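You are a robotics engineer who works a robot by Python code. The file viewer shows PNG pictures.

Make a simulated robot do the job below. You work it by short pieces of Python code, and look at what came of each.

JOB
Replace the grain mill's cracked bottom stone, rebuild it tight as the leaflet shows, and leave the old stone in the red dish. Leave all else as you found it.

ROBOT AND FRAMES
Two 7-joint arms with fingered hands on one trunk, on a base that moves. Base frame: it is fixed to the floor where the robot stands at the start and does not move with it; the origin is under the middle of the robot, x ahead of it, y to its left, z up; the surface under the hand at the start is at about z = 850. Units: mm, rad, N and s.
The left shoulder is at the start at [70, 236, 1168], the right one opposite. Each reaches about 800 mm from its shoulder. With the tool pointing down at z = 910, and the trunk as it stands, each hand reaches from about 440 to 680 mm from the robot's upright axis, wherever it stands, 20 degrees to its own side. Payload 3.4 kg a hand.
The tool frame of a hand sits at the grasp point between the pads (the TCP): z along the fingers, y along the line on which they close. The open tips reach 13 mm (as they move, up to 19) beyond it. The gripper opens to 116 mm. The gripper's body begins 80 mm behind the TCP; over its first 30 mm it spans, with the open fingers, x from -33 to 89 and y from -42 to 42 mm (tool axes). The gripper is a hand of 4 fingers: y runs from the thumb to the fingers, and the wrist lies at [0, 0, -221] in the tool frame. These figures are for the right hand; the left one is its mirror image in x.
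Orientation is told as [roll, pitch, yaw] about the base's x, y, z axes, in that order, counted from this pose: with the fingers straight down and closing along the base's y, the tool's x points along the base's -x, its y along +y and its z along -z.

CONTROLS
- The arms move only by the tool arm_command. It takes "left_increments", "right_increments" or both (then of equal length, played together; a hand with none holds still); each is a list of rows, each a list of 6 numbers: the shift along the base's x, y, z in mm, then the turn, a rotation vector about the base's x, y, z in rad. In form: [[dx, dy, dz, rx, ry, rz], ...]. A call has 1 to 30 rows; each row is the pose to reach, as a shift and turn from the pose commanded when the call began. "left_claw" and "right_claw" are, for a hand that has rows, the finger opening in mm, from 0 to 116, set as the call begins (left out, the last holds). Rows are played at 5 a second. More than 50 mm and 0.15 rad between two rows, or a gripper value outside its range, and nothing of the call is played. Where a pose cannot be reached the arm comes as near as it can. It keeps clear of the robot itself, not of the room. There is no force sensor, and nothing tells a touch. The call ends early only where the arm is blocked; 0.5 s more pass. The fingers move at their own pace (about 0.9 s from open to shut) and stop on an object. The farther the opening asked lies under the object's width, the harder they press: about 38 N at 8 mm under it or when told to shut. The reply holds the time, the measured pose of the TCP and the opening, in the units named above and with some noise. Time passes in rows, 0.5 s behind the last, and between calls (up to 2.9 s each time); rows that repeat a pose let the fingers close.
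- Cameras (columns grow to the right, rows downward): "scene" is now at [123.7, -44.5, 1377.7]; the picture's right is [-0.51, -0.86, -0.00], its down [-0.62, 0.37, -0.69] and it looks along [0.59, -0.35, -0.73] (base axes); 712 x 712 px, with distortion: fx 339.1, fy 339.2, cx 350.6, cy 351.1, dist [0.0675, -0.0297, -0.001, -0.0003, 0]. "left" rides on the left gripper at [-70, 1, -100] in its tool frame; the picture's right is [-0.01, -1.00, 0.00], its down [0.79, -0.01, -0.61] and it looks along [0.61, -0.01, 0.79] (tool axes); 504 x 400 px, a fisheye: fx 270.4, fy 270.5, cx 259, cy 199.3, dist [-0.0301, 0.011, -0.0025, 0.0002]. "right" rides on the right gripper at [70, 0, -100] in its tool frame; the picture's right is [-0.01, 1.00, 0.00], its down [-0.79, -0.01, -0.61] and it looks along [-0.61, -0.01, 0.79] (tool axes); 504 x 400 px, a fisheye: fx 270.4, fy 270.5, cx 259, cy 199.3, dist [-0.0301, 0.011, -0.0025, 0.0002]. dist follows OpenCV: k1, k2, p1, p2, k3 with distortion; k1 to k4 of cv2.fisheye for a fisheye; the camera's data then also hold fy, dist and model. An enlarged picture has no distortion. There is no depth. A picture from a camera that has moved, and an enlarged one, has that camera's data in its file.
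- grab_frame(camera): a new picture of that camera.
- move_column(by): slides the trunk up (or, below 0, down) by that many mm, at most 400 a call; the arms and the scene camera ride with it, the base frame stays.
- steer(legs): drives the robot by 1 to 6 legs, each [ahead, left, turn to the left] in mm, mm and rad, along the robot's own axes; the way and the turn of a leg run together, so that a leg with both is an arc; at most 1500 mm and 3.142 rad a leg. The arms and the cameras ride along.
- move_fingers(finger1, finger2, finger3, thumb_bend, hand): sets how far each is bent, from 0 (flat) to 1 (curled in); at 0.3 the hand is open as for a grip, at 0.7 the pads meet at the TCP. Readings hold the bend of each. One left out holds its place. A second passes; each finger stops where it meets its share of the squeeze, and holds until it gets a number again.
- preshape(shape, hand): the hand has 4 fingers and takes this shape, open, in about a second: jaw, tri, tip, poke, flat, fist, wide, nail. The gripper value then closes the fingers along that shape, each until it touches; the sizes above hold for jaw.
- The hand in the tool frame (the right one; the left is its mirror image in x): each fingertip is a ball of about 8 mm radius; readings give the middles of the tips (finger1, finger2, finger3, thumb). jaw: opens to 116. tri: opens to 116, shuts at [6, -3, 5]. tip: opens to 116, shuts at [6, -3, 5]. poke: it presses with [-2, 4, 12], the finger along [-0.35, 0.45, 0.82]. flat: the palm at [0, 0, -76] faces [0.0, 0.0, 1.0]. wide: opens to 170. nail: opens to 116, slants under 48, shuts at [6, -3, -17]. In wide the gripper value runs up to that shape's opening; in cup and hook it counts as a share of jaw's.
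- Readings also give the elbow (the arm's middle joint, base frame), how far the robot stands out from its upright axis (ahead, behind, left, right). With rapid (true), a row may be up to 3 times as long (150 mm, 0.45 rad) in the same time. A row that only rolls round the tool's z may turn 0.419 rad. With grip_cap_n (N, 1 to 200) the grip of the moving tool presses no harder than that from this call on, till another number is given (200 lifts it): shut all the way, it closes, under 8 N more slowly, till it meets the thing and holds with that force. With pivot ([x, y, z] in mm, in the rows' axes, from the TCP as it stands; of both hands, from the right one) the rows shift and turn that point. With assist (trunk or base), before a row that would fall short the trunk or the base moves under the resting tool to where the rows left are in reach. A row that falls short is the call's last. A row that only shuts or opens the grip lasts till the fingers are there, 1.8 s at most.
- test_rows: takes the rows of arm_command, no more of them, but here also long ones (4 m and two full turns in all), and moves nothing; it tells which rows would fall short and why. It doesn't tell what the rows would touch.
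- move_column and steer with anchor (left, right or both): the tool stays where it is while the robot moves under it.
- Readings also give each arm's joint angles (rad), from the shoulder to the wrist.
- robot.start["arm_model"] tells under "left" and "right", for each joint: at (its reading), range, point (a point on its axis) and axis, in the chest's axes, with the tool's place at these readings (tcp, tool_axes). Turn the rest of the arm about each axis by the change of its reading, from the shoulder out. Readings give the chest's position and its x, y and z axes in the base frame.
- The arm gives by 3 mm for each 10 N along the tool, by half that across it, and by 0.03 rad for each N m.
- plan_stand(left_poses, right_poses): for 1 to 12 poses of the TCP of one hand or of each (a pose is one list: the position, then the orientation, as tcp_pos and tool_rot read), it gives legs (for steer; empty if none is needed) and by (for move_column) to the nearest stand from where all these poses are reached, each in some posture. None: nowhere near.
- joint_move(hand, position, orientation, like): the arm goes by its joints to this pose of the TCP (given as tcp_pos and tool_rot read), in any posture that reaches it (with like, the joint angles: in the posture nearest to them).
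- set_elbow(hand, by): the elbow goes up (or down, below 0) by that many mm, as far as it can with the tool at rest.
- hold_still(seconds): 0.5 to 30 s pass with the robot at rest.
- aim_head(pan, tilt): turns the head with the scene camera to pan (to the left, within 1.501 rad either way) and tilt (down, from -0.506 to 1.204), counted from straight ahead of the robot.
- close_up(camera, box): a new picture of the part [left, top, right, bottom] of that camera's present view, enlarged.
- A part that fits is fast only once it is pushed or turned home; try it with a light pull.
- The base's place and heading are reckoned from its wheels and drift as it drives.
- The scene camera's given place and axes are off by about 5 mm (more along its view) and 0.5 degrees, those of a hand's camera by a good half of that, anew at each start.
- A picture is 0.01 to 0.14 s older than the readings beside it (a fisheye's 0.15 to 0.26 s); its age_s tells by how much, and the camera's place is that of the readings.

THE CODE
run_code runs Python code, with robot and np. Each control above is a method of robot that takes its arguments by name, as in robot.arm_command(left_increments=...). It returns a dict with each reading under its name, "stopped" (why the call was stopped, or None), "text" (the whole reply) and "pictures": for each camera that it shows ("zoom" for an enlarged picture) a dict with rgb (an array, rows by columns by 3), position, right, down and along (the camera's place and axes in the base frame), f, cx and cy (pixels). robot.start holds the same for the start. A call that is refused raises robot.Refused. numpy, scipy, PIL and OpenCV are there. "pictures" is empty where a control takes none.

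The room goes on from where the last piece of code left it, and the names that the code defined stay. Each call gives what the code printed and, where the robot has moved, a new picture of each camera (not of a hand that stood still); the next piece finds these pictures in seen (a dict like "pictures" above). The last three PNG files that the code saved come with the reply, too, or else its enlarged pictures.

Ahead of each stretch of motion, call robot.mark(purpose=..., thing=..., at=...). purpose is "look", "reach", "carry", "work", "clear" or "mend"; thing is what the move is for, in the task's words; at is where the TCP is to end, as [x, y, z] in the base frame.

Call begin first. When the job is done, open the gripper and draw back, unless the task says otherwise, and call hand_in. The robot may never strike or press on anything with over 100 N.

Request:
begin()

```text
The code runs in /workdir/runs/start0.
clock: 0.0
left_tcp_pos: [408.0, -41.1, 1126.5]
left_tool_rot: [0.003, 0.001, -0.001]
left_gripper_width: 116.0
left_shape: jaw
left_bend: [0.3, 0.3, 0.3, 0.3]
left_fingertips: [[-18.5, 66.4, 4.4], [18.2, 65.4, 4.3], [18.6, -66.4, 5.1], [-18.5, -66.4, 4.7]]
left_joint angles: [1.824, 0.106, -1.29, 1.445, -1.349, 1.899, -0.159]
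left_elbow: [336.4, 237.4, 1243.7]
right_tcp_pos: [339.7, -364.0, 1050.1]
right_tool_rot: [0.001, 0.002, 0.0]
right_gripper_width: 115.8
right_shape: jaw
right_bend: [0.3, 0.3, 0.3, 0.3]
right_fingertips: [[19.3, 66.0, 5.3], [-19.3, 66.1, 4.9], [-19.0, -66.5, 5.0], [19.2, -65.9, 4.9]]
right_joint angles: [0.363, 1.974, -0.164, 2.204, -1.14, 1.522, 2.087]
right_elbow: [58.1, -489.9, 1275.7]
trunk travel left (down, up): [-675.0, 265.0]
robot x, y, heading: [-2.1, 3.4, 0.0]
stands out: [505.0, 263.0, 301.0, 567.0]
chest position: [2.4, -2.4, 1167.5]
chest axes: [[1.0, 0.0, -0.0022], [0.0, 1.0, 0.0015], [0.0022, -0.0015, 1.0]]
head pan, tilt: [-0.539, 0.813]
at 0 s; pictures: scene, right, left
```

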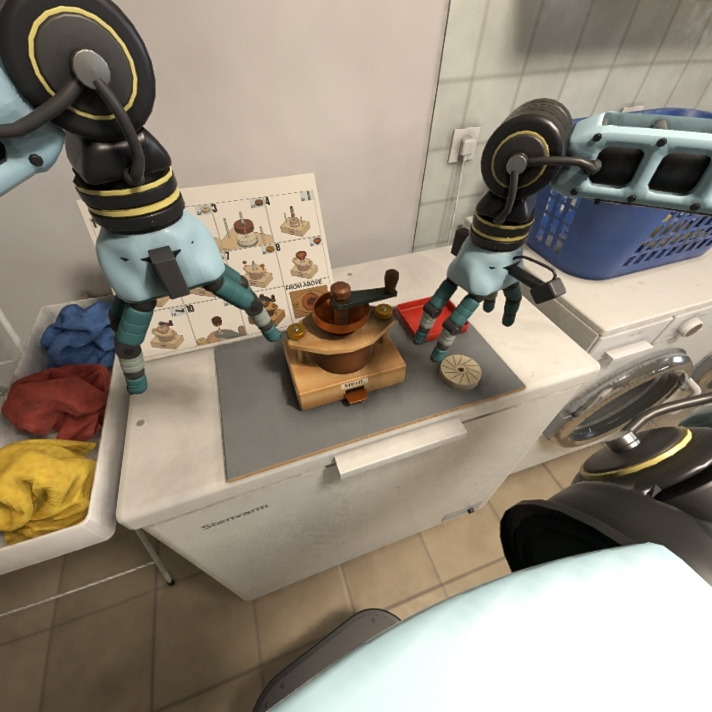

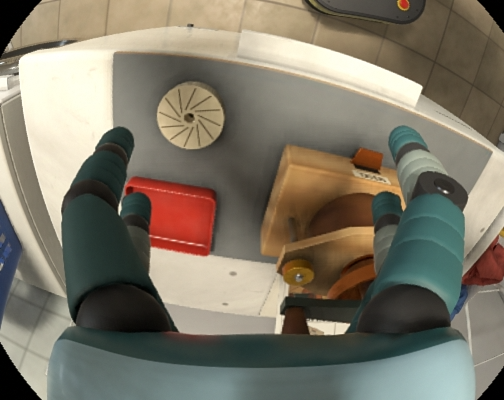

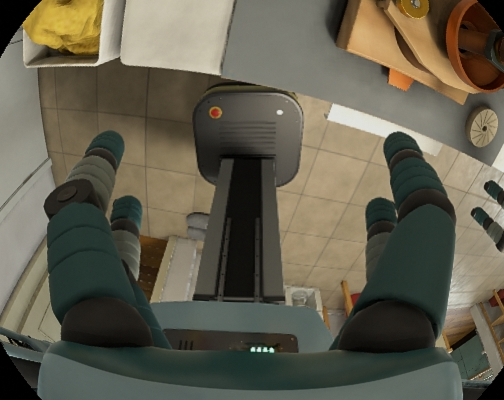

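```python
from PIL import Image
import os, json
print(robot.start.keys())
print(robot.start['arm_model'])
def cu(cam, box, name=None):
    r = robot.close_up(camera=cam, box=box)
    p = r['pictures']['zoom']
    if name: Image.fromarray(p['rgb']).save(name)
    return p
p1 = cu('scene',[130,165,345,380],'a.png')
p2 = cu('scene',[270,255,420,415],'b.png')
print({k:v for k,v in p1.items() if k!='rgb'}, p1['rgb'].shape)
for c,p in robot.start['pictures'].items():
    print(c,{k:v for k,v in p.items() if k!='rgb'})
```

```text
dict_keys(['stopped', 'text', 'clock', 'left_tcp_pos', 'left_tool_rot', 'left_gripper_width', 'left_shape', 'left_bend', 'left_fingertips', 'left_joint angles', 'left_elbow', 'right_tcp_pos', 'right_tool_rot', 'right_gripper_width', 'right_shape', 'right_bend', 'right_fingertips', 'right_joint angles', 'right_elbow', 'trunk travel left (down, up)', 'robot x, y, heading', 'stands out', 'chest position', 'chest axes', 'head pan, tilt', 'pictures', 'arm_model'])
{'left': {'at': [1.82335, 0.10594, -1.28927, 1.44566, -1.34896, 1.89909, -0.15882], 'range': [[-1.15192, 2.96706], [-0.40143, 2.56563], [-2.56563, 2.56563], [0.03491, 2.51327], [-2.86234, 2.86234], [-2.00713, 2.00713], [-3.00197, 3.00197]], 'point': [[67.5, 171.0, 0.0], [67.5, 237.9, -0.1], [146.4, 246.6, 20.4], [331.5, 239.5, 76.8], [373.1, 155.2, 114.4], [403.7, -37.5, 181.5], [403.9, -37.6, 126.5]], 'axis': [[0.0, -1.0, 0.0015], [-0.252, 0.0015, 0.9677], [-0.9623, -0.1061, -0.2504], [0.2705, -0.2776, -0.9218], [-0.1481, 0.9341, -0.3248], [0.9875, 0.1578, 0.0035], [-0.0038, 0.0019, 1.0]], 'slides': [False, False, False, False, False, False, False], 'tcp': [404.6, -38.0, -39.9], 'tool_axes': [[-1.0, 0.0004, -0.0038], [0.0004, 1.0, -0.0018], [0.0038, -0.0019, -1.0]]}, 'right': {'at': [0.3625, 1.97309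, -0.16406, 2.20435, -1.139, 1.52245, 2.08741], 'range': [[-1.15192, 2.96706], [-0.40143, 2.56563], [-2.56563, 2.56563], [0.03491, 2.51327], [-2.86234, 2.86234], [-2.00713, 2.00713], [-3.00197, 3.00197]], 'point': [[67.5, -167.4, 0.5], [67.5, -234.3, 0.6], [56.0, -309.7, 30.7], [57.2, -487.6, 107.1], [154.9, -462.1, 114.6], [334.2, -360.3, 105.0], [334.4, -360.4, 50.0]], 'axis': [[0.0, -1.0, 0.0015], [-0.9342, -0.0005, -0.3567], [-0.1397, -0.9196, 0.3672], [-0.1712, 0.3877, 0.9057], [0.8687, 0.4931, -0.0469], [-0.4938, 0.8696, -0.0035], [0.003, -0.0023, -1.0]], 'slides': [False, False, False, False, False, False, False], 'tcp': [334.9, -360.8, -116.5], 'tool_axes': [[-1.0, 0.0002, -0.003], [0.0002, 1.0, -0.0023], [0.003, -0.0023, -1.0]]}}
{'position': array([ 123.7,  -44.5, 1377.7]), 'right': array([-5.135e-01, -8.581e-01, -2.000e-04]), 'down': array([-0.6246,  0.3739, -0.6856]), 'along': array([ 0.5884, -0.3519, -0.728 ]), 'f': 1141.4, 'cx': 727.9, 'cy': 614.7, 'age_s': 0.032} (712, 712, 3)
scene {'position': array([ 123.7,  -44.5, 1377.7]), 'right': array([-5.135e-01, -8.581e-01, -2.000e-04]), 'down': array([-0.6246,  0.3739, -0.6856]), 'along': array([ 0.5884, -0.3519, -0.728 ]), 'f': 339.1, 'cx': 350.6, 'cy': 351.1, 'fy': 339.2, 'dist': array([ 0.0675, -0.0297, -0.001 , -0.0003,  0.    ]), 'model': 'radial', 'age_s': 0.032}
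right {'position': array([ 269.7, -363.5, 1148.9]), 'right': array([ 9.5e-03,  1.0e+00, -3.0e-04]), 'down': array([ 0.7947, -0.0073,  0.607 ]), 'along': array([ 0.607 , -0.006 , -0.7947]), 'f': 270.4, 'cx': 259.0, 'cy': 199.3, 'fy': 270.5, 'dist': array([-0.0301,  0.011 , -0.0025,  0.0002]), 'model': 'fisheye', 'age_s': 0.181}
left {'position': array([ 479.5,  -40.7, 1225.5]), 'right': array([ 0.0081, -1.    , -0.0012]), 'down': array([-0.795 , -0.0073,  0.6065]), 'along': array([-0.6064, -0.004 , -0.7951]), 'f': 270.4, 'cx': 259.0, 'cy': 199.3, 'fy': 270.5, 'dist': array([-0.0301,  0.011 , -0.0025,  0.0002]), 'model': 'fisheye', 'age_s': 0.174}
at 0 s; pictures: a.png, b.png
```

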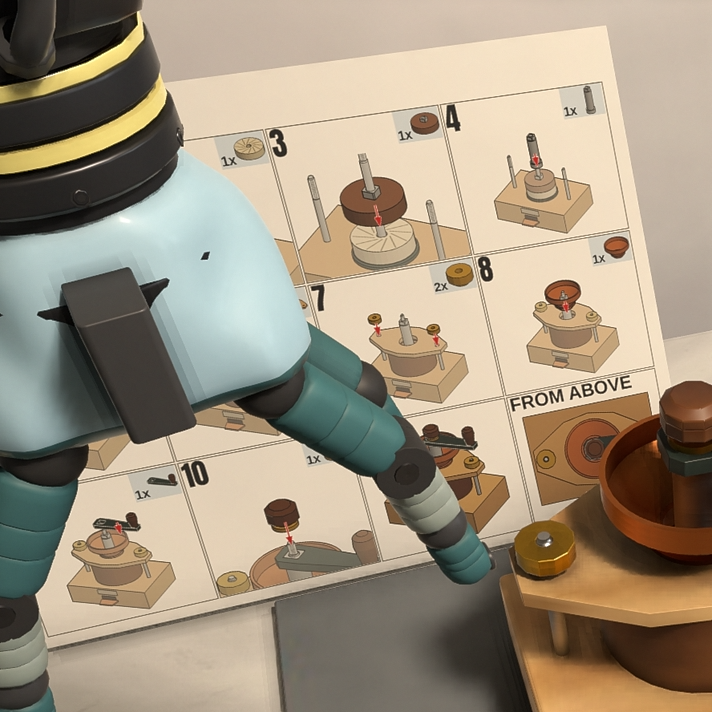

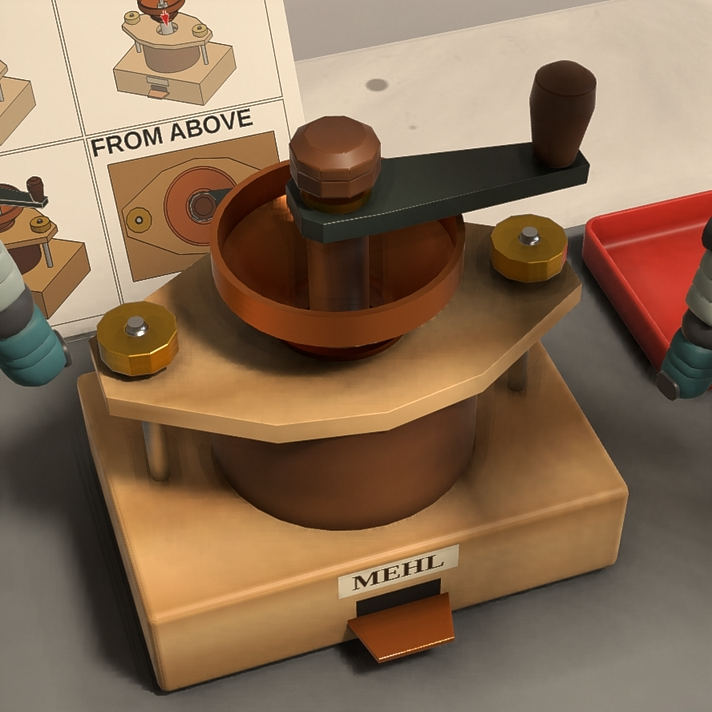

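```python
p1 = cu('scene',[195,185,275,265],'a.png')
p2 = cu('scene',[255,180,335,260],'b.png')
p3 = cu('scene',[220,235,340,355],'c.png')
```

```text
at 0 s; pictures: a.png, b.png, c.png
```

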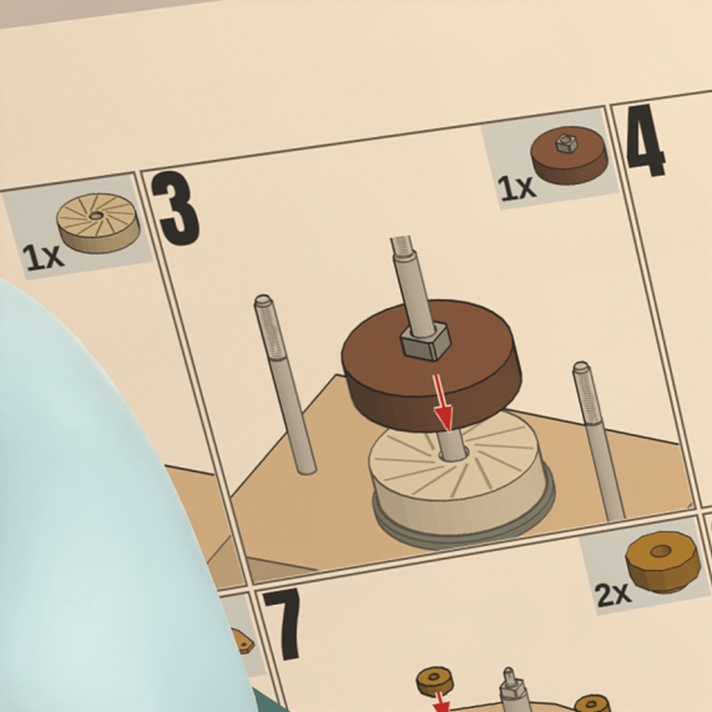

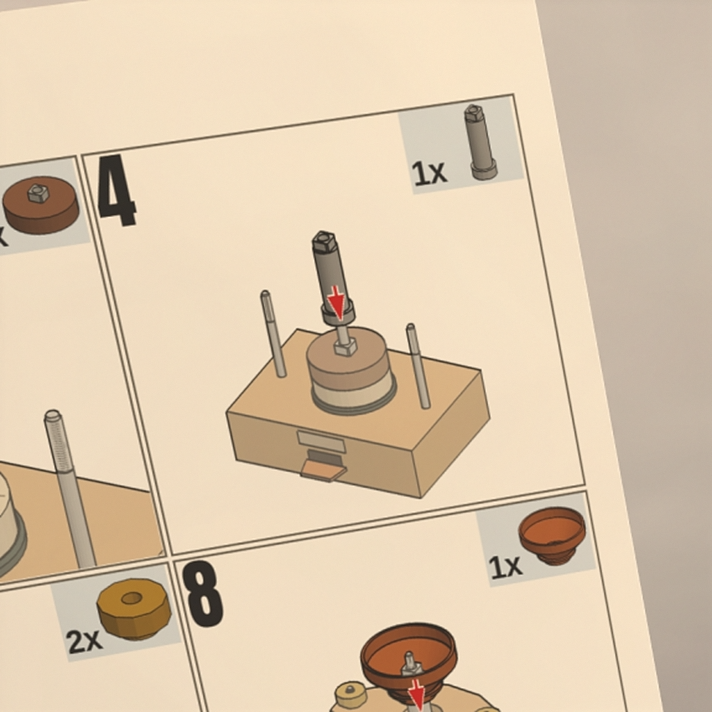

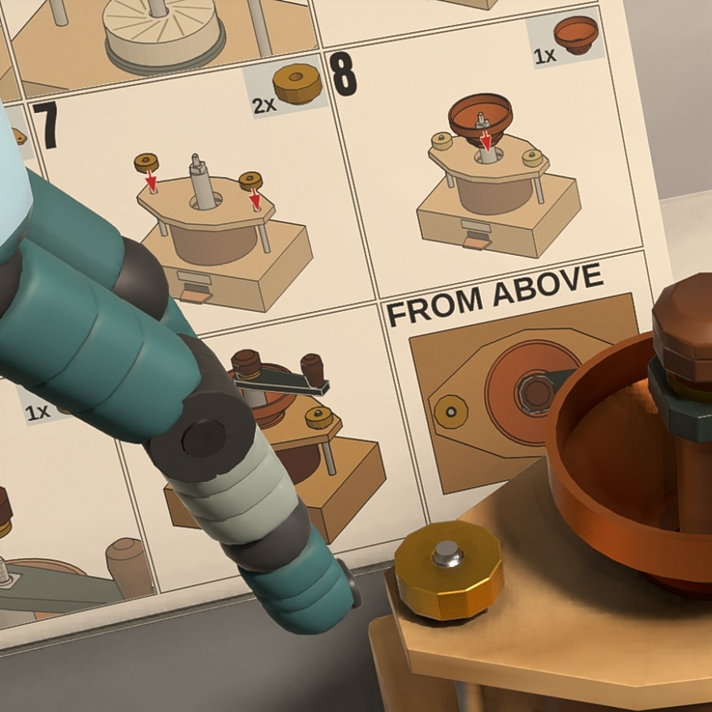

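```python
p1 = cu('scene',[140,285,220,365],'a.png')
p2 = cu('scene',[185,280,265,360],'b.png')
p3 = cu('scene',[385,280,505,400],'c.png')
```

```text
at 0 s; pictures: a.png, b.png, c.png
```

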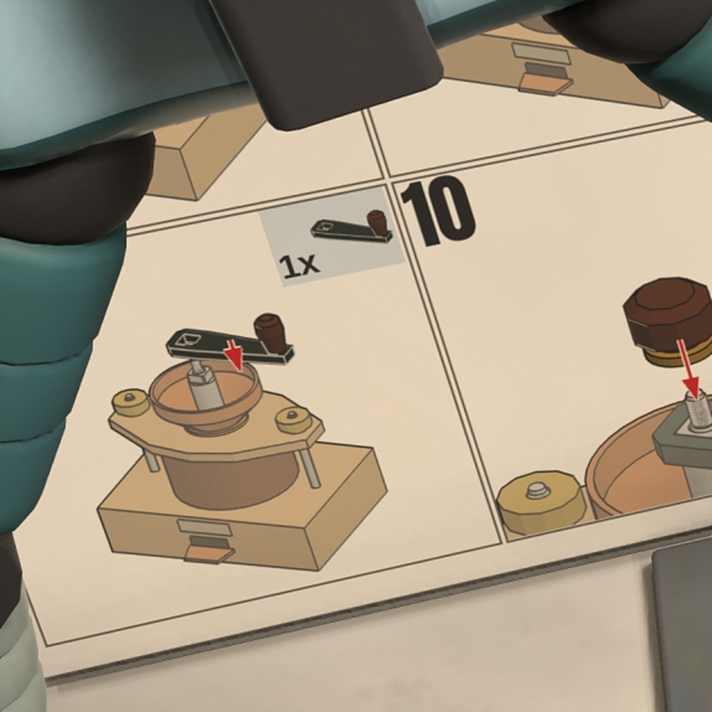

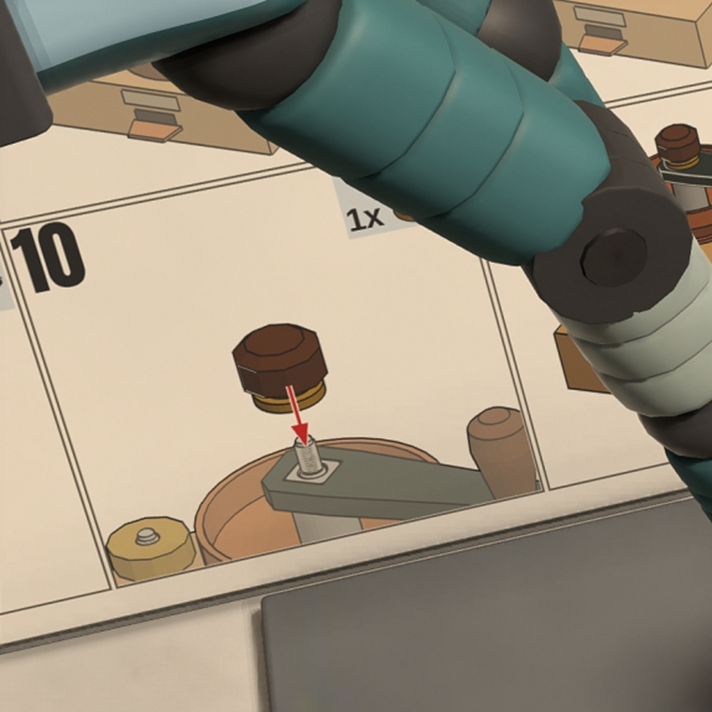

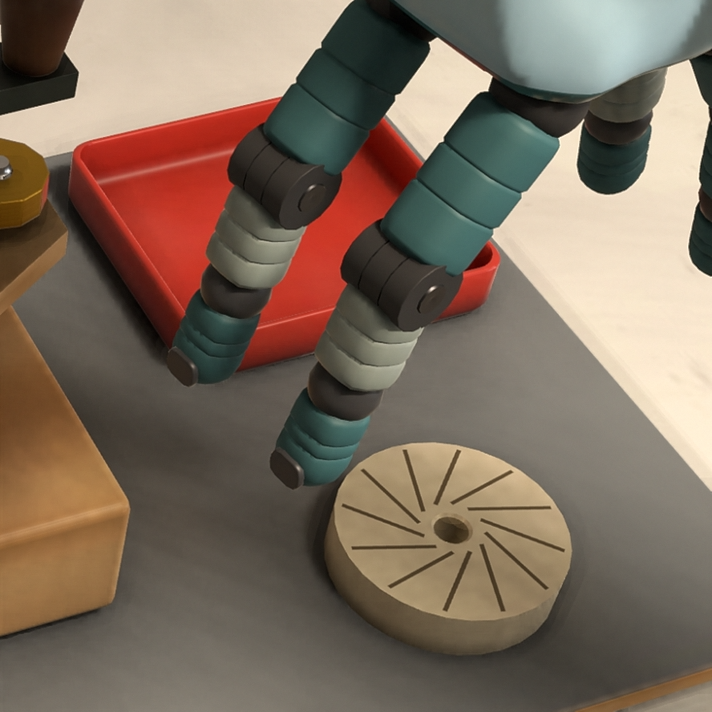

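```python
import cv2
from scipy.spatial.transform import Rotation as Rot
from scipy.optimize import least_squares
np.set_printoptions(precision=2, suppress=True, linewidth=160)
def camR(p):
    R=np.array([p['right'],p['down'],p['along']],float)
    u,s,vt=np.linalg.svd(R); return u@vt
def ray(p,u,v):
    f=p['f']; fy=p.get('fy',f)
    K=np.array([[f,0,p['cx']],[0,fy,p['cy']],[0,0,1.]])
    m=p.get('model')
    pt=np.array([[[u,v]]],float)
    if m=='fisheye':
        xd=(u-p['cx'])/f; yd=(v-p['cy'])/fy; td=np.hypot(xd,yd); k=p['dist']; t=td
        for i in range(20):
            t=t-(t*(1+k[0]*t**2+k[1]*t**4+k[2]*t**6+k[3]*t**8)-td)/(1+3*k[0]*t**2+5*k[1]*t**4+7*k[2]*t**6+9*k[3]*t**8)
        d=np.array([np.sin(t)*xd/max(td,1e-9),np.sin(t)*yd/max(td,1e-9),np.cos(t)])
    elif m=='radial':
        x=cv2.undistortPointsIter(pt,K,np.array(p['dist'],float),None,None,(cv2.TERM_CRITERIA_COUNT|cv2.TERM_CRITERIA_EPS,50,1e-9))[0,0]
        d=np.array([x[0],x[1],1.])
    else:
        d=np.array([(u-p['cx'])/f,(v-p['cy'])/fy,1.])
    d=camR(p).T@d
    return np.array(p['position'],float), d/np.linalg.norm(d)
def proj(p,X):
    X=np.atleast_2d(np.array(X,float))
    c=(X-np.array(p['position']))@camR(p).T
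    f=p['f']; fy=p.get('fy',f); m=p.get('model')
    if m=='fisheye':
        r=np.hypot(c[:,0],c[:,1]); t=np.arctan2(r,c[:,2]); k=p['dist']
        td=t*(1+k[0]*t**2+k[1]*t**4+k[2]*t**6+k[3]*t**8)
        x=c[:,0]/np.maximum(r,1e-9)*td; y=c[:,1]/np.maximum(r,1e-9)*td
    else:
        x=c[:,0]/c[:,2]; y=c[:,1]/c[:,2]
        if m=='radial':
            k1,k2,p1_,p2_,k3=p['dist']; r2=x*x+y*y; g=1+k1*r2+k2*r2**2+k3*r2**3
            x,y=x*g+2*p1_*x*y+p2_*(r2+2*x*x), y*g+p1_*(r2+2*y*y)+2*p2_*x*y
    return np.stack([f*x+p['cx'],fy*y+p['cy']],1)
def onz(p,u,v,z):
    o,d=ray(p,u,v); return o+d*(z-o[2])/d[2]
def tri(*obs):
    A=np.zeros((3,3)); b=np.zeros(3); rs=[]
    for p,u,v in obs:
        o,d=ray(p,u,v); M=np.eye(3)-np.outer(d,d); A+=M; b+=M@o; rs.append((M,o))
    X=np.linalg.solve(A,b)
    return X,[round(float(np.linalg.norm(M@(X-o))),2) for M,o in rs]
S0=robot.start['pictures']['scene']; R0=robot.start['pictures']['right']; L0=robot.start['pictures']['left']
zs=cu('scene',[270,255,420,415])
zr=cu('right',[250,130,430,330],'a.png')
zl=cu('left',[324,0,504,160],'b.png')
zr2=cu('right',[110,70,260,270],'c.png')
for z in (zr,zl,zr2): print({k:v for k,v in z.items() if k!='rgb'}, z['rgb'].shape)
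print('stone',tri((S0,461.5,369),(R0,190,117),(L0,485,127)))
print('nutR',tri((S0,383.5,308),(R0,298,276)))
print('nutL',tri((S0,296,329),(L0,415,2)))
for n,(u,v) in dict(matFL=(226,480),matFR=(525,388),matBL=(215,345),topFL=(117,520),topFR=(600,368)).items(): print(n,onz(S0,u,v,850))
```

```text
{'position': array([ 269.7, -363.5, 1148.9]), 'right': array([ 0.01,  1.  , -0.  ]), 'down': array([ 0.79, -0.01,  0.61]), 'along': array([ 0.61, -0.01, -0.79]), 'f': 532.6, 'cx': 39.8, 'cy': 165.1, 'age_s': 0.181} (504, 504, 3)
{'position': array([ 479.5,  -40.7, 1225.5]), 'right': array([ 0.01, -1.  , -0.  ]), 'down': array([-0.8 , -0.01,  0.61]), 'along': array([-0.61, -0.  , -0.8 ]), 'f': 252.6, 'cx': -38.0, 'cy': 541.6, 'age_s': 0.174} (504, 504, 3)
{'position': array([ 269.7, -363.5, 1148.9]), 'right': array([ 0.01,  1.  , -0.  ]), 'down': array([ 0.79, -0.01,  0.61]), 'along': array([ 0.61, -0.01, -0.79]), 'f': 559.3, 'cx': 443.4, 'cy': 334.0, 'age_s': 0.181} (504, 504, 3)
stone (array([ 374.66, -443.23,  874.98]), [4.53, 8.82, 4.55])
nutR (array([ 486.3 , -328.56,  995.6 ]), [4.25, 4.25])
nutL (array([ 522.51, -177.74,  994.25]), [0.5, 0.5])
matFL [413.24   8.29 850.  ]
matFR [ 295.63 -535.82  850.  ]
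matBL [715.43 -58.4  850.  ]
topFL [437.2  155.62 850.  ]
topFR [ 255.14 -701.63  850.  ]
at 0 s; pictures: a.png, b.png, c.png
```

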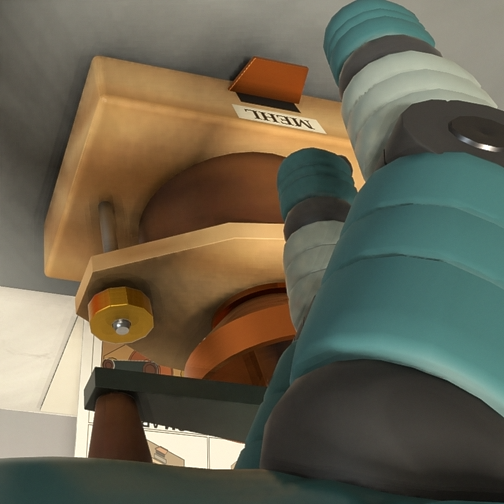

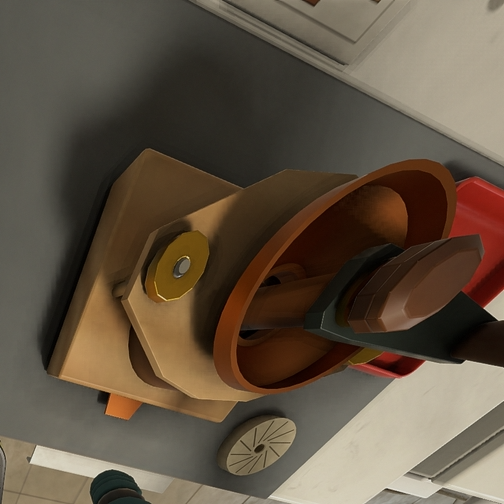

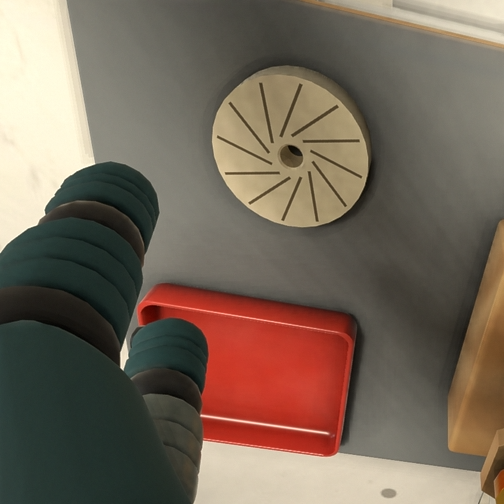

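```python
from PIL import ImageDraw
zs2=cu('scene',[385,280,505,400])
print('stone',tri((zs2,452,528),(zr2,290,154),(zl,259,448)))
print('stone',tri((zs2,452,528),(zr2,290,154)))
print('stone',tri((zr2,290,154),(zl,259,448)))
print('studR',tri((zs,529,233),(zr,122,328)))
print('studL',tri((zs,136,322),(zl,183,265)))
print('knob',tri((zs,335,135),(zl,435,281)))
print('baseFR',tri((zs,626,490),(zr,98,60)))
print('baseFL',tri((zs,152,620),(zl,55,374)))
def topdown(p,z,x0=200,x1=800,y0=-780,y1=220,s=1.0,name='td.png'):
    xs=np.arange(x1,x0,-1/s); ys=np.arange(y1,y0,-1/s)
    X,Y=np.meshgrid(xs,ys,indexing='ij')
    uv=proj(p,np.stack([X.ravel(),Y.ravel(),np.full(X.size,z)],1)).reshape(X.shape+(2,)).astype(np.float32)
    im=cv2.remap(p['rgb'],uv[...,0],uv[...,1],cv2.INTER_CUBIC)
    I=Image.fromarray(im); d=ImageDraw.Draw(I)
    st=100 if s<2 else 20
    for x in range(int(np.ceil(x0/st)*st),int(x1),st):
        d.line([(0,(x1-x)*s),(I.size[0],(x1-x)*s)],fill=(0,255,255),width=1); d.text((2,(x1-x)*s),str(x),fill=(255,255,0))
    for y in range(int(np.ceil(y0/st)*st),int(y1),st):
        d.line([((y1-y)*s,0),((y1-y)*s,I.size[1])],fill=(0,255,255),width=1); d.text(((y1-y)*s+2,2),str(y),fill=(255,255,0))
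    I.save(name); return I
big=cu('scene',[90,220,620,540])
topdown(big,850)
```

```text
stone (array([ 373.66, -442.07,  876.17]), [5.06, 7.57, 2.71])
stone (array([ 367.4 , -435.58,  887.83]), [5.68, 5.68])
stone (array([ 371.7 , -444.62,  870.9 ]), [4.68, 4.68])
studR (array([ 484.7 , -327.8 ,  999.02]), [3.3, 3.3])
studL (array([ 522.08, -177.44,  997.6 ]), [0.72, 0.72])
knob (array([ 505.76, -254.51, 1062.94]), [0.2, 0.2])
baseFR (array([ 400.62, -333.65,  914.72]), [13.99, 13.99])
baseFL (array([ 459.75, -141.53,  908.67]), [3.54, 3.54])
at 0 s; pictures: td.png
```

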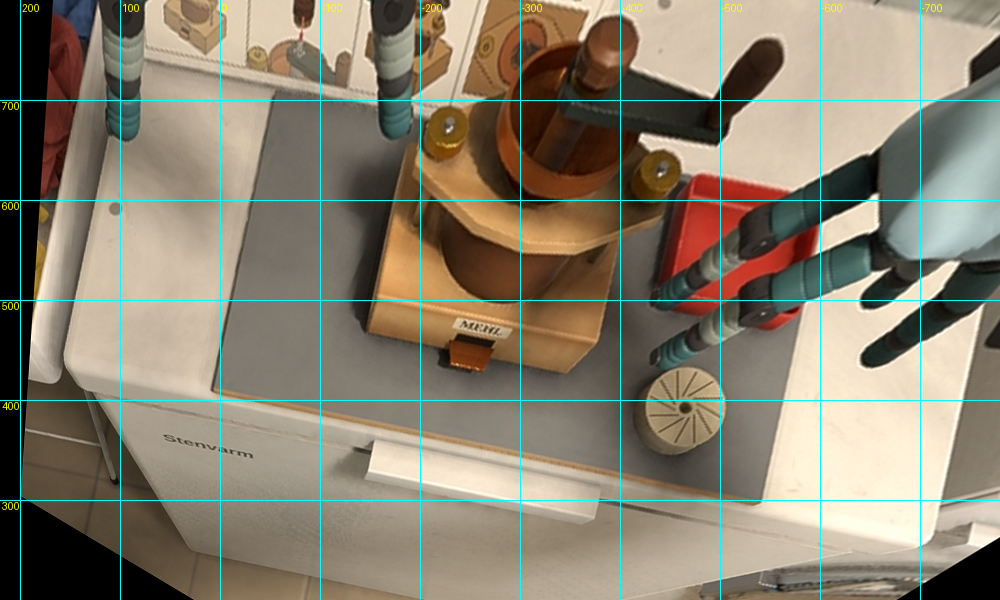

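```python
F0=np.diag([-1.,1.,-1.])
def Rrpy(r): return Rot.from_euler('xyz',r).as_matrix()@F0     # tool axes as columns in the base frame
def rpyR(R): return Rot.from_matrix(R@F0.T).as_euler('xyz')
def Rz(a): return Rot.from_rotvec([0,0,a]).as_matrix()
def Ry(a): return Rot.from_rotvec([0,a,0]).as_matrix()
def Rx(a): return Rot.from_rotvec([a,0,0]).as_matrix()
D=np.pi/180
def RR(yaw,tilt=0,roll=0): return Rz(yaw*D)@Ry(-tilt*D)@Rx(roll*D)@F0   # right hand: tilt>0 fingers lean away from its camera side
def RL(yaw,tilt=0): return Rz(yaw*D)@Ry(tilt*D)@F0
st={'last':robot.start}
cmd={h:[np.array(robot.start[h+'_tcp_pos'],float),F0.copy()] for h in('left','right')}
def interp(P0,Rm0,wps,step=45,astep=0.135):
    out=[];P=P0;Rm=Rm0
    for w in wps:
        P1,R1=np.array(w[0],float),w[1]; s=w[2] if len(w)>2 else step
        rv=Rot.from_matrix(R1@Rm.T).as_rotvec()
        n=max(1,int(np.ceil(max(np.linalg.norm(P1-P)/s,np.linalg.norm(rv)/astep)-1e-9)))
        for i in range(1,n+1): out.append((P+(P1-P)*i/n,Rot.from_rotvec(rv*i/n).as_matrix()@Rm))
        P,Rm=P1,R1
    return out
def rows_of(h,poses):
    P0,Rm0=cmd[h]
    return [[float(x) for x in np.r_[P-P0,Rot.from_matrix(Rm@Rm0.T).as_rotvec()]] for P,Rm in poses]
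def test(h,wps):
    r=robot.test_rows(**{h+'_increments':rows_of(h,[(np.array(w[0],float),w[1]) for w in wps])}); return r['text']
PL=np.array([470,150,1040.]); RLo=RL(94,35)
print(RLo, rpyR(RLo))
camL=PL+RLo@np.array([-70,1,-100]); al=RLo@np.array([.61,-.01,.79]); print(camL,al)
for t in ([505,-255,1050],[505,-255,900]):
    d=np.array(t)-camL; d/=np.linalg.norm(d); print(RLo.T@d, np.degrees(np.arccos(d@al)))
pts=np.array([[19,66,5],[-19,66,5],[-19,-66,5],[19,-66,5],[0,0,-80],[0,0,-221]])
print(proj(S0,PL+pts@RLo.T))
print(test('left',[(PL,RLo)]))
for P,Rm in [([505,-255,1055],RR(0)),([505,-255,915],RR(-12,40)),([373,-443,865],RR(-12,40)),([373,-443,865],RR(-50,40)),([540,-500,870],RR(-30,40)),([560,-70,865],RR(0,0)),([480,40,865],RR(0,0)),([620,0,865],RR(0,40)),([360,-620,865],RR(0,0)),([480,-650,865],RR(0,0))]:
    print(P,test('right',[([P[0],P[1],1100],Rm),(P,Rm)]))
```

```text
[[ 0.06 -1.    0.04]
 [-0.82 -0.07 -0.57]
 [ 0.57  0.   -0.82]] [0.   0.61 1.64]
[ 461.    264.35 1081.76] [ 0.08 -0.95 -0.3 ]
[ 0.78 -0.01  0.62] 14.264255490060325
[ 0.58 -0.01  0.81] 3.9773591772639785
[[ 54.75 467.44]
 [ 31.54 494.48]
 [ 24.99 403.95]
 [ 44.08 381.06]
 [-74.73 419.72]
 [-94.27 365.87]]
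every row is in reach
left fingertips at the last pose, as now bent (base frame): [[403.0, 159.0, 1025.0], [406.0, 128.0, 1047.0], [537.0, 137.0, 1047.0], [535.0, 168.0, 1025.0]]
[505, -255, 1055] every row is in reach
right fingertips at the last pose, as now bent (base frame): [[484.0, -188.0, 1050.0], [522.0, -188.0, 1050.0], [522.0, -320.0, 1050.0], [484.0, -320.0, 1050.0]]
[505, -255, 915] every row is in reach
right fingertips at the last pose, as now bent (base frame): [[506.0, -187.0, 899.0], [535.0, -193.0, 923.0], [507.0, -322.0, 923.0], [479.0, -316.0, 899.0]]
[373, -443, 865] every row is in reach
right fingertips at the last pose, as now bent (base frame): [[374.0, -375.0, 849.0], [403.0, -381.0, 873.0], [375.0, -510.0, 873.0], [347.0, -504.0, 849.0]]
[373, -443, 865] right hand would fall short: row 2 (row 2: joint 4, 7 at its end (1 is at the shoulder); short by 153.0 mm and 0.0 rad; another posture of the arm reaches the last pose; with assist the robot looks for a place from which the rows are in reach)
right fingertips at the last pose, as now bent (base frame): [[415.0, -391.0, 849.0], [433.0, -413.0, 873.0], [332.0, -498.0, 873.0], [314.0, -476.0, 849.0]]
[540, -500, 870] every row is in reach
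right fingertips at the last pose, as now bent (base frame): [[562.0, -436.0, 854.0], [587.0, -451.0, 878.0], [521.0, -565.0, 878.0], [496.0, -551.0, 854.0]]
[560, -70, 865] every row is in reach
right fingertips at the last pose, as now bent (base frame): [[539.0, -3.0, 860.0], [577.0, -3.0, 860.0], [577.0, -135.0, 860.0], [539.0, -135.0, 860.0]]
[480, 40, 865] right hand would fall short: row 1, 2 (row 1: the arm would meet the other arm; short by 163.0 mm and 0.0 rad; another posture of the arm reaches the last pose; with assist the robot looks for a place from which the rows are in reach)
right fingertips at the last pose, as now bent (base frame): [[459.0, 107.0, 860.0], [497.0, 107.0, 860.0], [497.0, -25.0, 860.0], [459.0, -25.0, 860.0]]
[620, 0, 865] right hand would fall short: row 1, 2 (row 1: the arm would meet the other arm; short by 137.0 mm and 0.209 rad; another posture of the arm reaches the last pose; with assist the robot looks for a place from which the rows are in reach)
right fingertips at the last pose, as now bent (base frame): [[607.0, 67.0, 849.0], [636.0, 67.0, 873.0], [636.0, -65.0, 873.0], [607.0, -65.0, 849.0]]
[360, -620, 865] every row is in reach
right fingertips at the last pose, as now bent (base frame): [[339.0, -553.0, 860.0], [377.0, -553.0, 860.0], [377.0, -685.0, 860.0], [339.0, -685.0, 860.0]]
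[480, -650, 865] right hand would fall short: row 1, 2 (row 1: the arm is stretched; short by 20.0 mm and 0.0 rad; the last pose is in reach with the trunk moved by -50.0 mm; with assist the robot looks for a place from which the rows are in reach)
right fingertips at the last pose, as now bent (base frame): [[459.0, -583.0, 860.0], [497.0, -583.0, 860.0], [497.0, -715.0, 860.0], [459.0, -715.0, 860.0]]
at 0 s; pictures: scene
```

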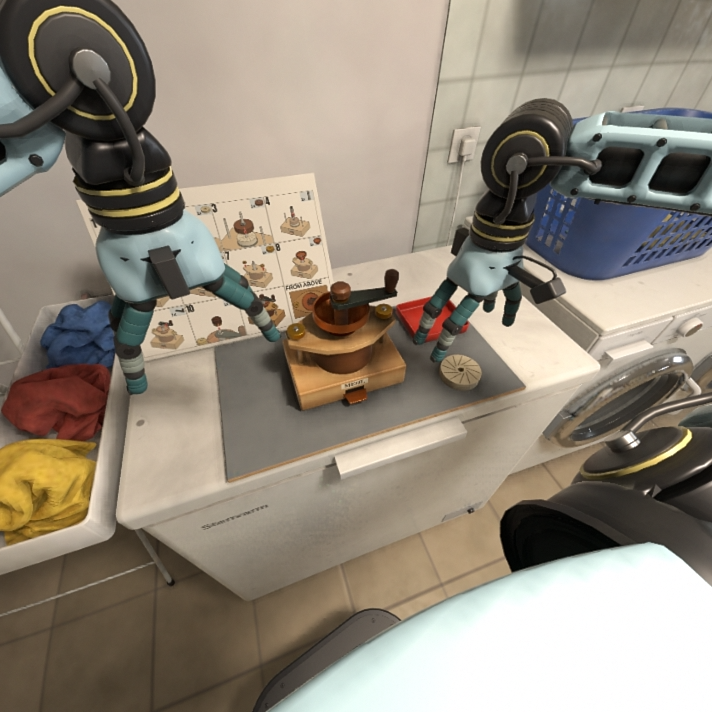

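```python
def meas(h,r=None):
    r=r or st['last']; return np.array(r[h+'_tcp_pos'],float), Rrpy(r[h+'_tool_rot'])
def report(h,r):
    P,Rm=meas(h,r); e=Rot.from_matrix(Rm@cmd[h][1].T).as_rotvec()
    print(h,'t=%.1f'%r['clock'],'cmd',cmd[h][0],'err',P-cmd[h][0],'rot err mrad',np.round(e*1000),'w',r[h+'_gripper_width'],'bend',r[h+'_bend'],'j7',r[h+'_joint angles'][6],'stopped',r['stopped'])
log=[]
def play(h,poses,claw=None,quiet=False,**kw):
    r=None
    for i in range(0,len(poses),30):
        ch=poses[i:i+30]; a={h+'_increments':rows_of(h,ch)}
        if claw is not None and i==0: a[h+'_claw']=float(claw)
        a.update(kw)
        r=robot.arm_command(**a); st['last']=r
        cmd[h]=[np.array(ch[-1][0],float),ch[-1][1].copy()]
        log.append((h,cmd[h][0].copy(),cmd[h][1].copy(),r))
        if not quiet: report(h,r)
        if r['stopped'] or 'short' in r['text']:
            print('!!!',r['text']); raise RuntimeError('stopped')
    return r
def go(h,wps,claw=None,step=45,astep=0.135,**kw):
    return play(h,interp(cmd[h][0],cmd[h][1],wps,step,astep),claw,**kw)
def mark(p,t,at): robot.mark(purpose=p,thing=t,at=[float(x) for x in at])
PL=np.array([470,160,1050.]); RLo=RL(94,35)
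mark('look','leaflet and grain mill',PL)
r=go('left',[(PL,RLo)])
print(r['text']); print(r['pictures'].keys())
a=cu('scene',[85,175,335,375],'a.png')
```

```text
left t=3.9 cmd [ 470.  160. 1050.] err [-0.2  1.5  0.9] rot err mrad [1. 0. 4.] w 116.0 bend [0.3, 0.3, 0.3, 0.3] j7 0.796 stopped None
clock: 3.9
left_tcp_pos: [469.8, 161.5, 1050.9]
left_tool_rot: [0.0, 0.61, 1.645]
left_gripper_width: 116.0
left_shape: jaw
left_bend: [0.3, 0.3, 0.3, 0.3]
left_fingertips: [[-18.5, 66.4, 4.4], [18.2, 65.4, 4.3], [18.6, -66.4, 5.1], [-18.5, -66.4, 4.7]]
left_joint angles: [1.583, 1.101, -1.382, 1.834, -1.094, 1.316, 0.796]
left_elbow: [219.4, 465.4, 1173.3]
right_tcp_pos: [339.1, -362.7, 1050.6]
right_tool_rot: [0.003, 0.002, 0.0]
right_gripper_width: 115.8
right_shape: jaw
right_bend: [0.3, 0.3, 0.3, 0.3]
right_fingertips: [[19.3, 66.0, 5.3], [-19.3, 66.1, 4.9], [-19.0, -66.5, 5.0], [19.2, -65.9, 4.9]]
right_joint angles: [0.361, 1.972, -0.159, 2.199, -1.136, 1.527, 2.086]
right_elbow: [60.1, -490.5, 1273.4]
left joints allow a turn about the tool's z of: [3.84, -2.269]
trunk travel left (down, up): [-675.0, 265.0]
robot x, y, heading: [-2.1, 3.4, 0.0]
stands out: [547.0, 263.0, 535.0, 565.0]
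chest position: [2.9, 0.2, 1166.7]
chest axes: [[1.0, 0.0, -0.0019], [0.0, 1.0, 0.0003], [0.0019, -0.0003, 1.0]]
head pan, tilt: [-0.539, 0.813]
dict_keys([])
at 4 s; pictures: scene, left, a.png
```

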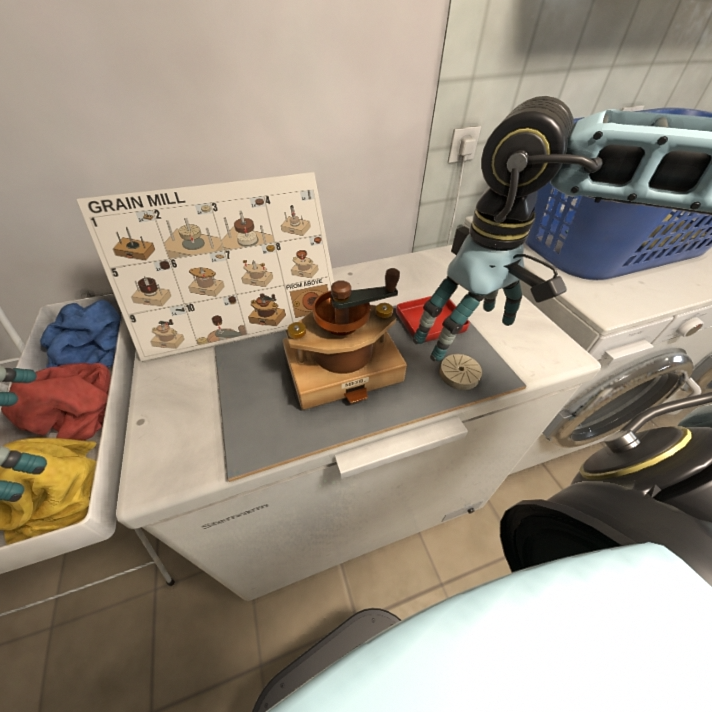

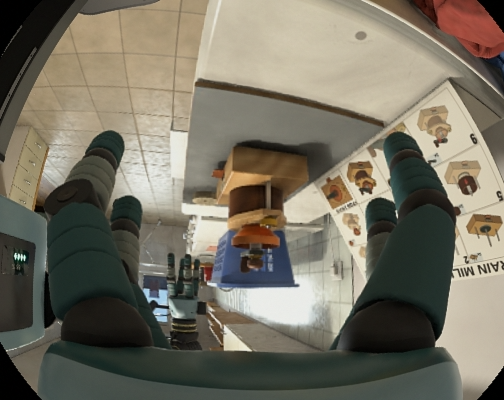

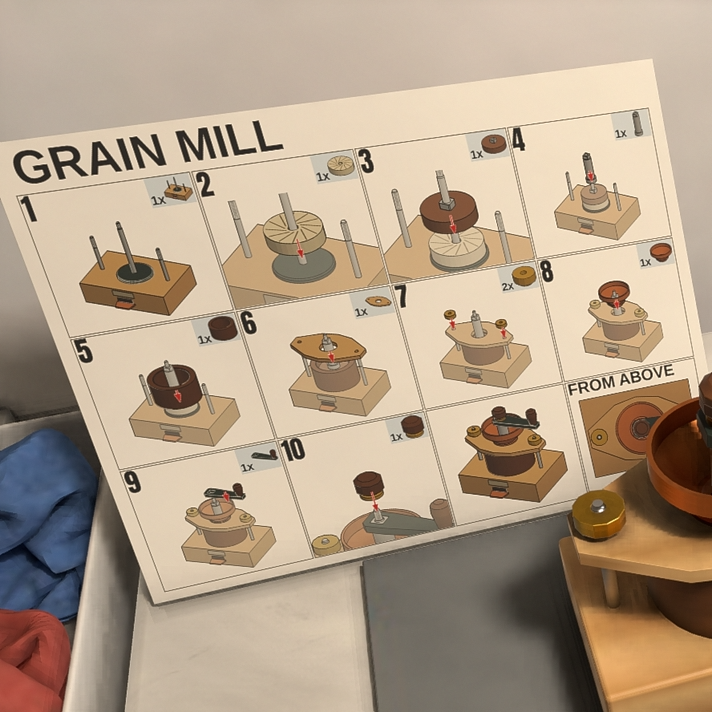

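```python
a=cu('scene',[95,200,165,270]); b=cu('scene',[155,198,225,268]); c=cu('scene',[112,255,182,325]); d=cu('scene',[170,245,240,315])
Image.fromarray(np.vstack([np.hstack([a['rgb'],b['rgb']]),np.hstack([c['rgb'],d['rgb']])])).save('a.png')
zl1=cu('left',[190,135,330,275])
Image.fromarray(zl1['rgb'][::-1,::-1]).resize((1008,1008),Image.BICUBIC).save('b.png')
print({k:v for k,v in zl1.items() if k!='rgb'})
```

```text
{'position': array([ 460.8,  274.7, 1092.4]), 'right': array([ 1.  ,  0.08, -0.01]), 'down': array([ 0.03, -0.3 ,  0.95]), 'along': array([ 0.07, -0.95, -0.3 ]), 'f': 921.5, 'cx': 248.1, 'cy': 230.5, 'age_s': 0.202}
at 4 s; pictures: a.png, b.png
```

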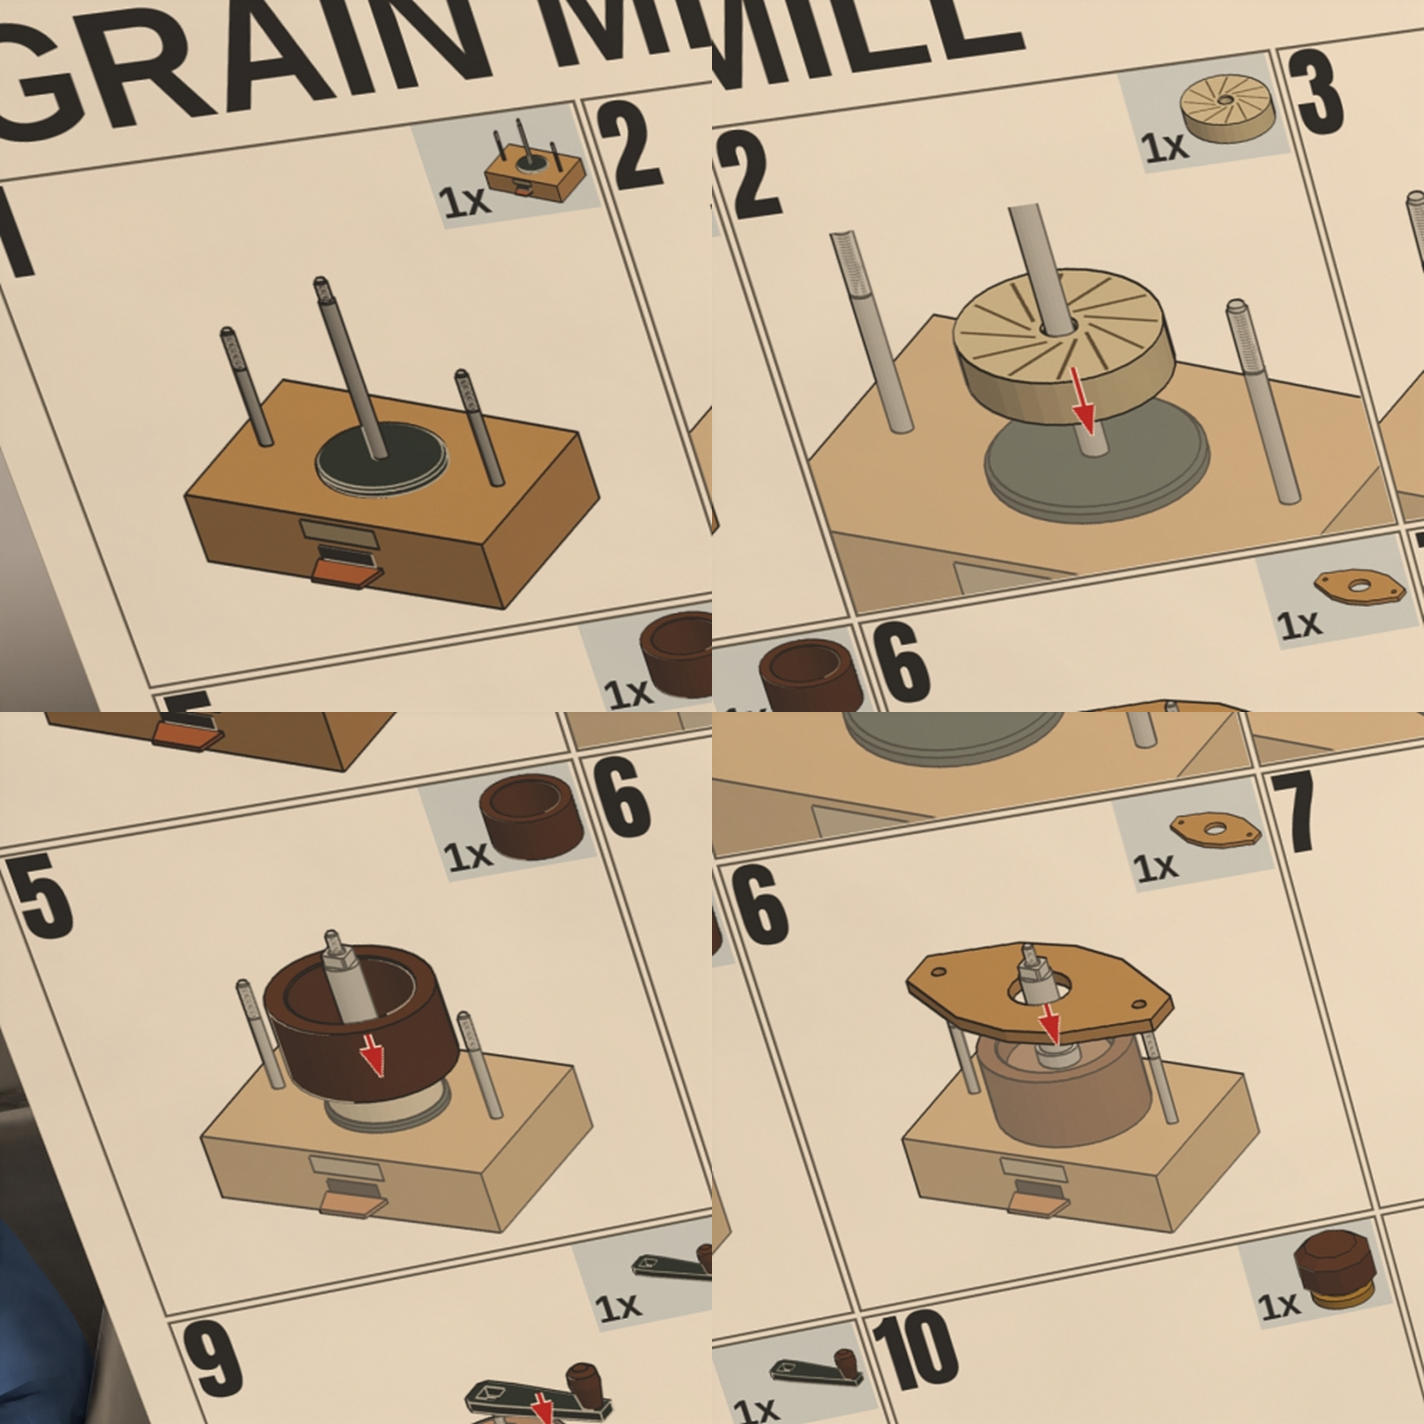

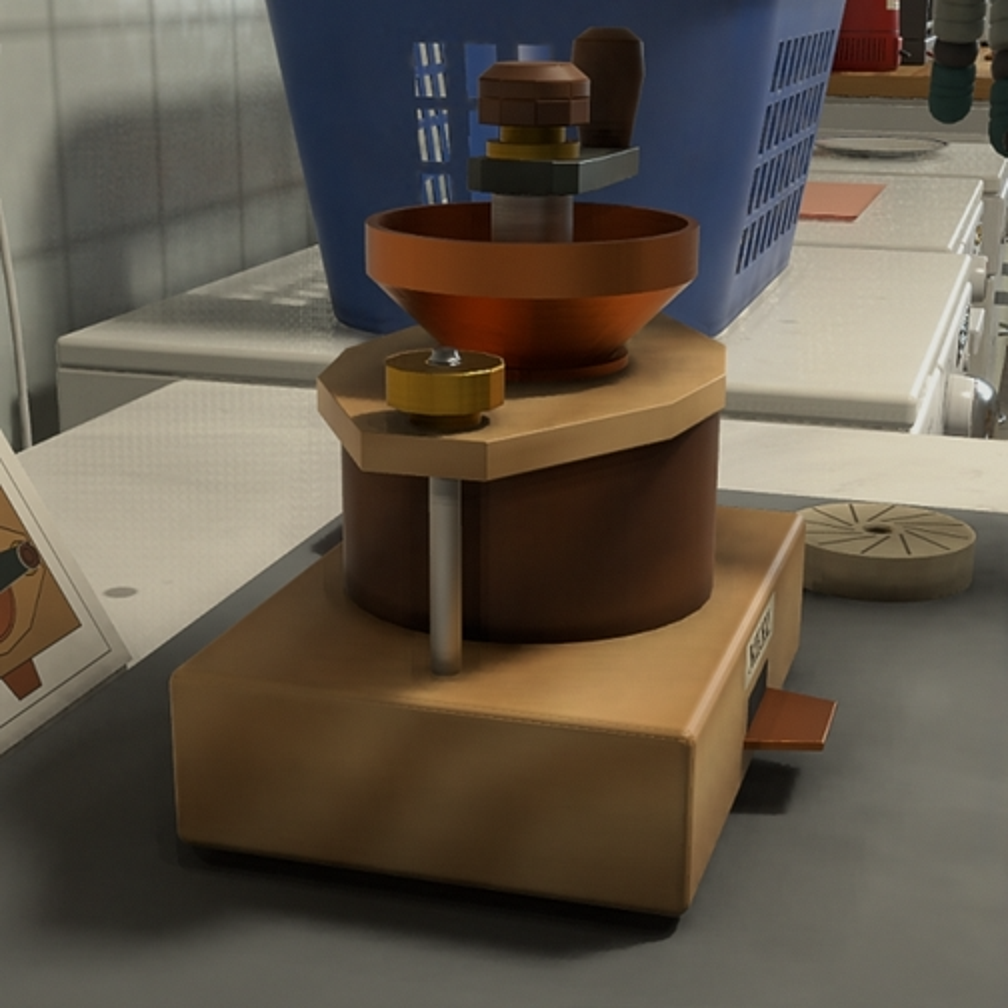

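```python
def upright(p,s=2):
    H,W=p['rgb'].shape[:2]; q=dict(p)
    q['rgb']=np.array(Image.fromarray(p['rgb'][::-1,::-1]).resize((W*s,H*s),Image.BICUBIC))
    q['right']=-np.array(p['right']); q['down']=-np.array(p['down'])
    q['f']=p['f']*s; q['cx']=(W-1-p['cx']+.5)*s-.5; q['cy']=(H-1-p['cy']+.5)*s-.5; q['flip']=True
    return q
OFF={'scene':np.zeros(6),'left':np.zeros(6),'right':np.zeros(6)}
def fix(p,off=None):
    o=OFF[p['cam']] if off is None else off
    if p.get('flip'): o=o*np.array([-1,-1,1,-1,-1,1])
    R=camR(p); q=dict(p); q['position']=np.array(p['position'])+R.T@o[:3]
    R2=Rot.from_rotvec(o[3:]).as_matrix()@R
    q['right'],q['down'],q['along']=R2; return q
def cu(cam,box,name=None,up=None):
    p=robot.close_up(camera=cam,box=[float(b) for b in box])['pictures']['zoom']; p['cam']=cam
    if up is None: up=cam!='scene'
    if up: p=upright(p)
    if name: Image.fromarray(p['rgb']).save(name)
    return p
for p in (zs,zs2,S0): p['cam']='scene'
for p in (zr,zr2,R0): p['cam']='right'
for p in (zl,zl1,L0): p['cam']='left'
ul1=upright(zl1)
OBS=[('studL',zs,136,322),('studL',zl,183,265),('studL',ul1,445,351),
('studR',zs,529,233),('studR',zr,122,329),
('knob',zs,335,133),('knob',zl,436,280),('knob',ul1,535,64),
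('handle',zs,566,72),('handle',ul1,608,30),
('plLB',zs,90,337),('plLB',ul1,361,431),('plLB',zl,152,232),
('plLF',zs,109,398),('plLF',ul1,487,443),('plLF',zl,127,301),
('plRF',zs,581,286),('plRF',zr,92,270),
('spL',zs,379,661),('spL',ul1,824,742),('spL',zr,307,66),('spL',zl,105,416),
('spR',zs,454,638),('spR',ul1,836,701),('spR',zr,251,57),
('stone',zs2,452,528),('stone',zr2,290,154),('stone',zl,259,448),('stone',ul1,880,528)]
PRI={'scene':np.array([4,4,7,.007,.007,.007]),'left':np.array([2.5,2.5,3.5,.004,.004,.004]),'right':np.array([2.5,2.5,3.5,.004,.004,.004])}
def BA(OBS,sig=0.5,verbose=True,extra=None):
    names=sorted(set(o[0] for o in OBS)); cams=['scene','left','right']
    X0={n:tri(*[(fix(p),u,v) for m,p,u,v in OBS if m==n])[0] for n in names}
    def res(x):
        off={c:x[6*i:6*i+6] for i,c in enumerate(cams)}; r=[]
        for n,p,u,v in OBS:
            X=x[18+3*names.index(n):][:3]; q=fix(p,off[p['cam']])
            dist=np.linalg.norm(X-q['position'])
            r+=list((proj(q,X)[0]-[u,v])*dist/p['f']/np.hypot(sig*.6,dist*.0012))
        for c in cams: r+=list(off[c]/PRI[c])
        if extra: r+=list(extra(off,{n:x[18+3*i:21+3*i] for i,n in enumerate(names)}))
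        return np.array(r)
    x0=np.r_[np.concatenate([OFF[c] for c in cams]),np.concatenate([X0[n] for n in names])]
    s=least_squares(res,x0,loss='soft_l1',x_scale=np.r_[np.tile([1,1,1,.002,.002,.002],3),np.ones(3*len(names))])
    for i,c in enumerate(cams): OFF[c]=s.x[6*i:6*i+6]
    P={n:s.x[18+3*i:21+3*i] for i,n in enumerate(names)}
    if verbose:
        for c in cams: print(c,OFF[c][:3],np.round(OFF[c][3:]*1000,1))
        rr=s.fun[:2*len(OBS)].reshape(-1,2)
        for n in names: print(n,P[n],[round(float(np.hypot(*rr[i])),1) for i,o in enumerate(OBS) if o[0]==n])
    return P
PT=BA(OBS)
```

```text
scene [ 0.18  1.75 -3.15] [ 5.7 -3.4  1.2]
left [2.72 4.87 6.69] [-4.2  2.4 -0.8]
right [-0.04  2.4   2.9 ] [ 1.6 -0.6  5.1]
handle [ 478.85 -335.9  1071.03] [0.7, 0.7]
knob [ 497.57 -251.41 1064.61] [0.9, 0.4, 2.1]
plLB [ 530.51 -159.46  984.01] [4.7, 1.6, 0.4]
plLF [ 499.77 -156.98  982.53] [0.9, 1.8, 0.3]
plRF [ 461.91 -340.84  981.76] [0.6, 0.3]
spL [ 409.   -218.17  882.05] [1.2, 1.6, 0.1, 1.3]
spR [ 403.98 -249.55  880.94] [0.8, 0.5, 0.4]
stone [ 369.94 -440.2   877.3 ] [2.0, 0.8, 0.6, 1.4]
studL [ 513.55 -176.04 1000.48] [1.2, 0.3, 1.0]
studR [ 480.78 -327.53 1000.45] [0.3, 0.1]
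at 4 s; pictures: none, as the robot has not moved
```

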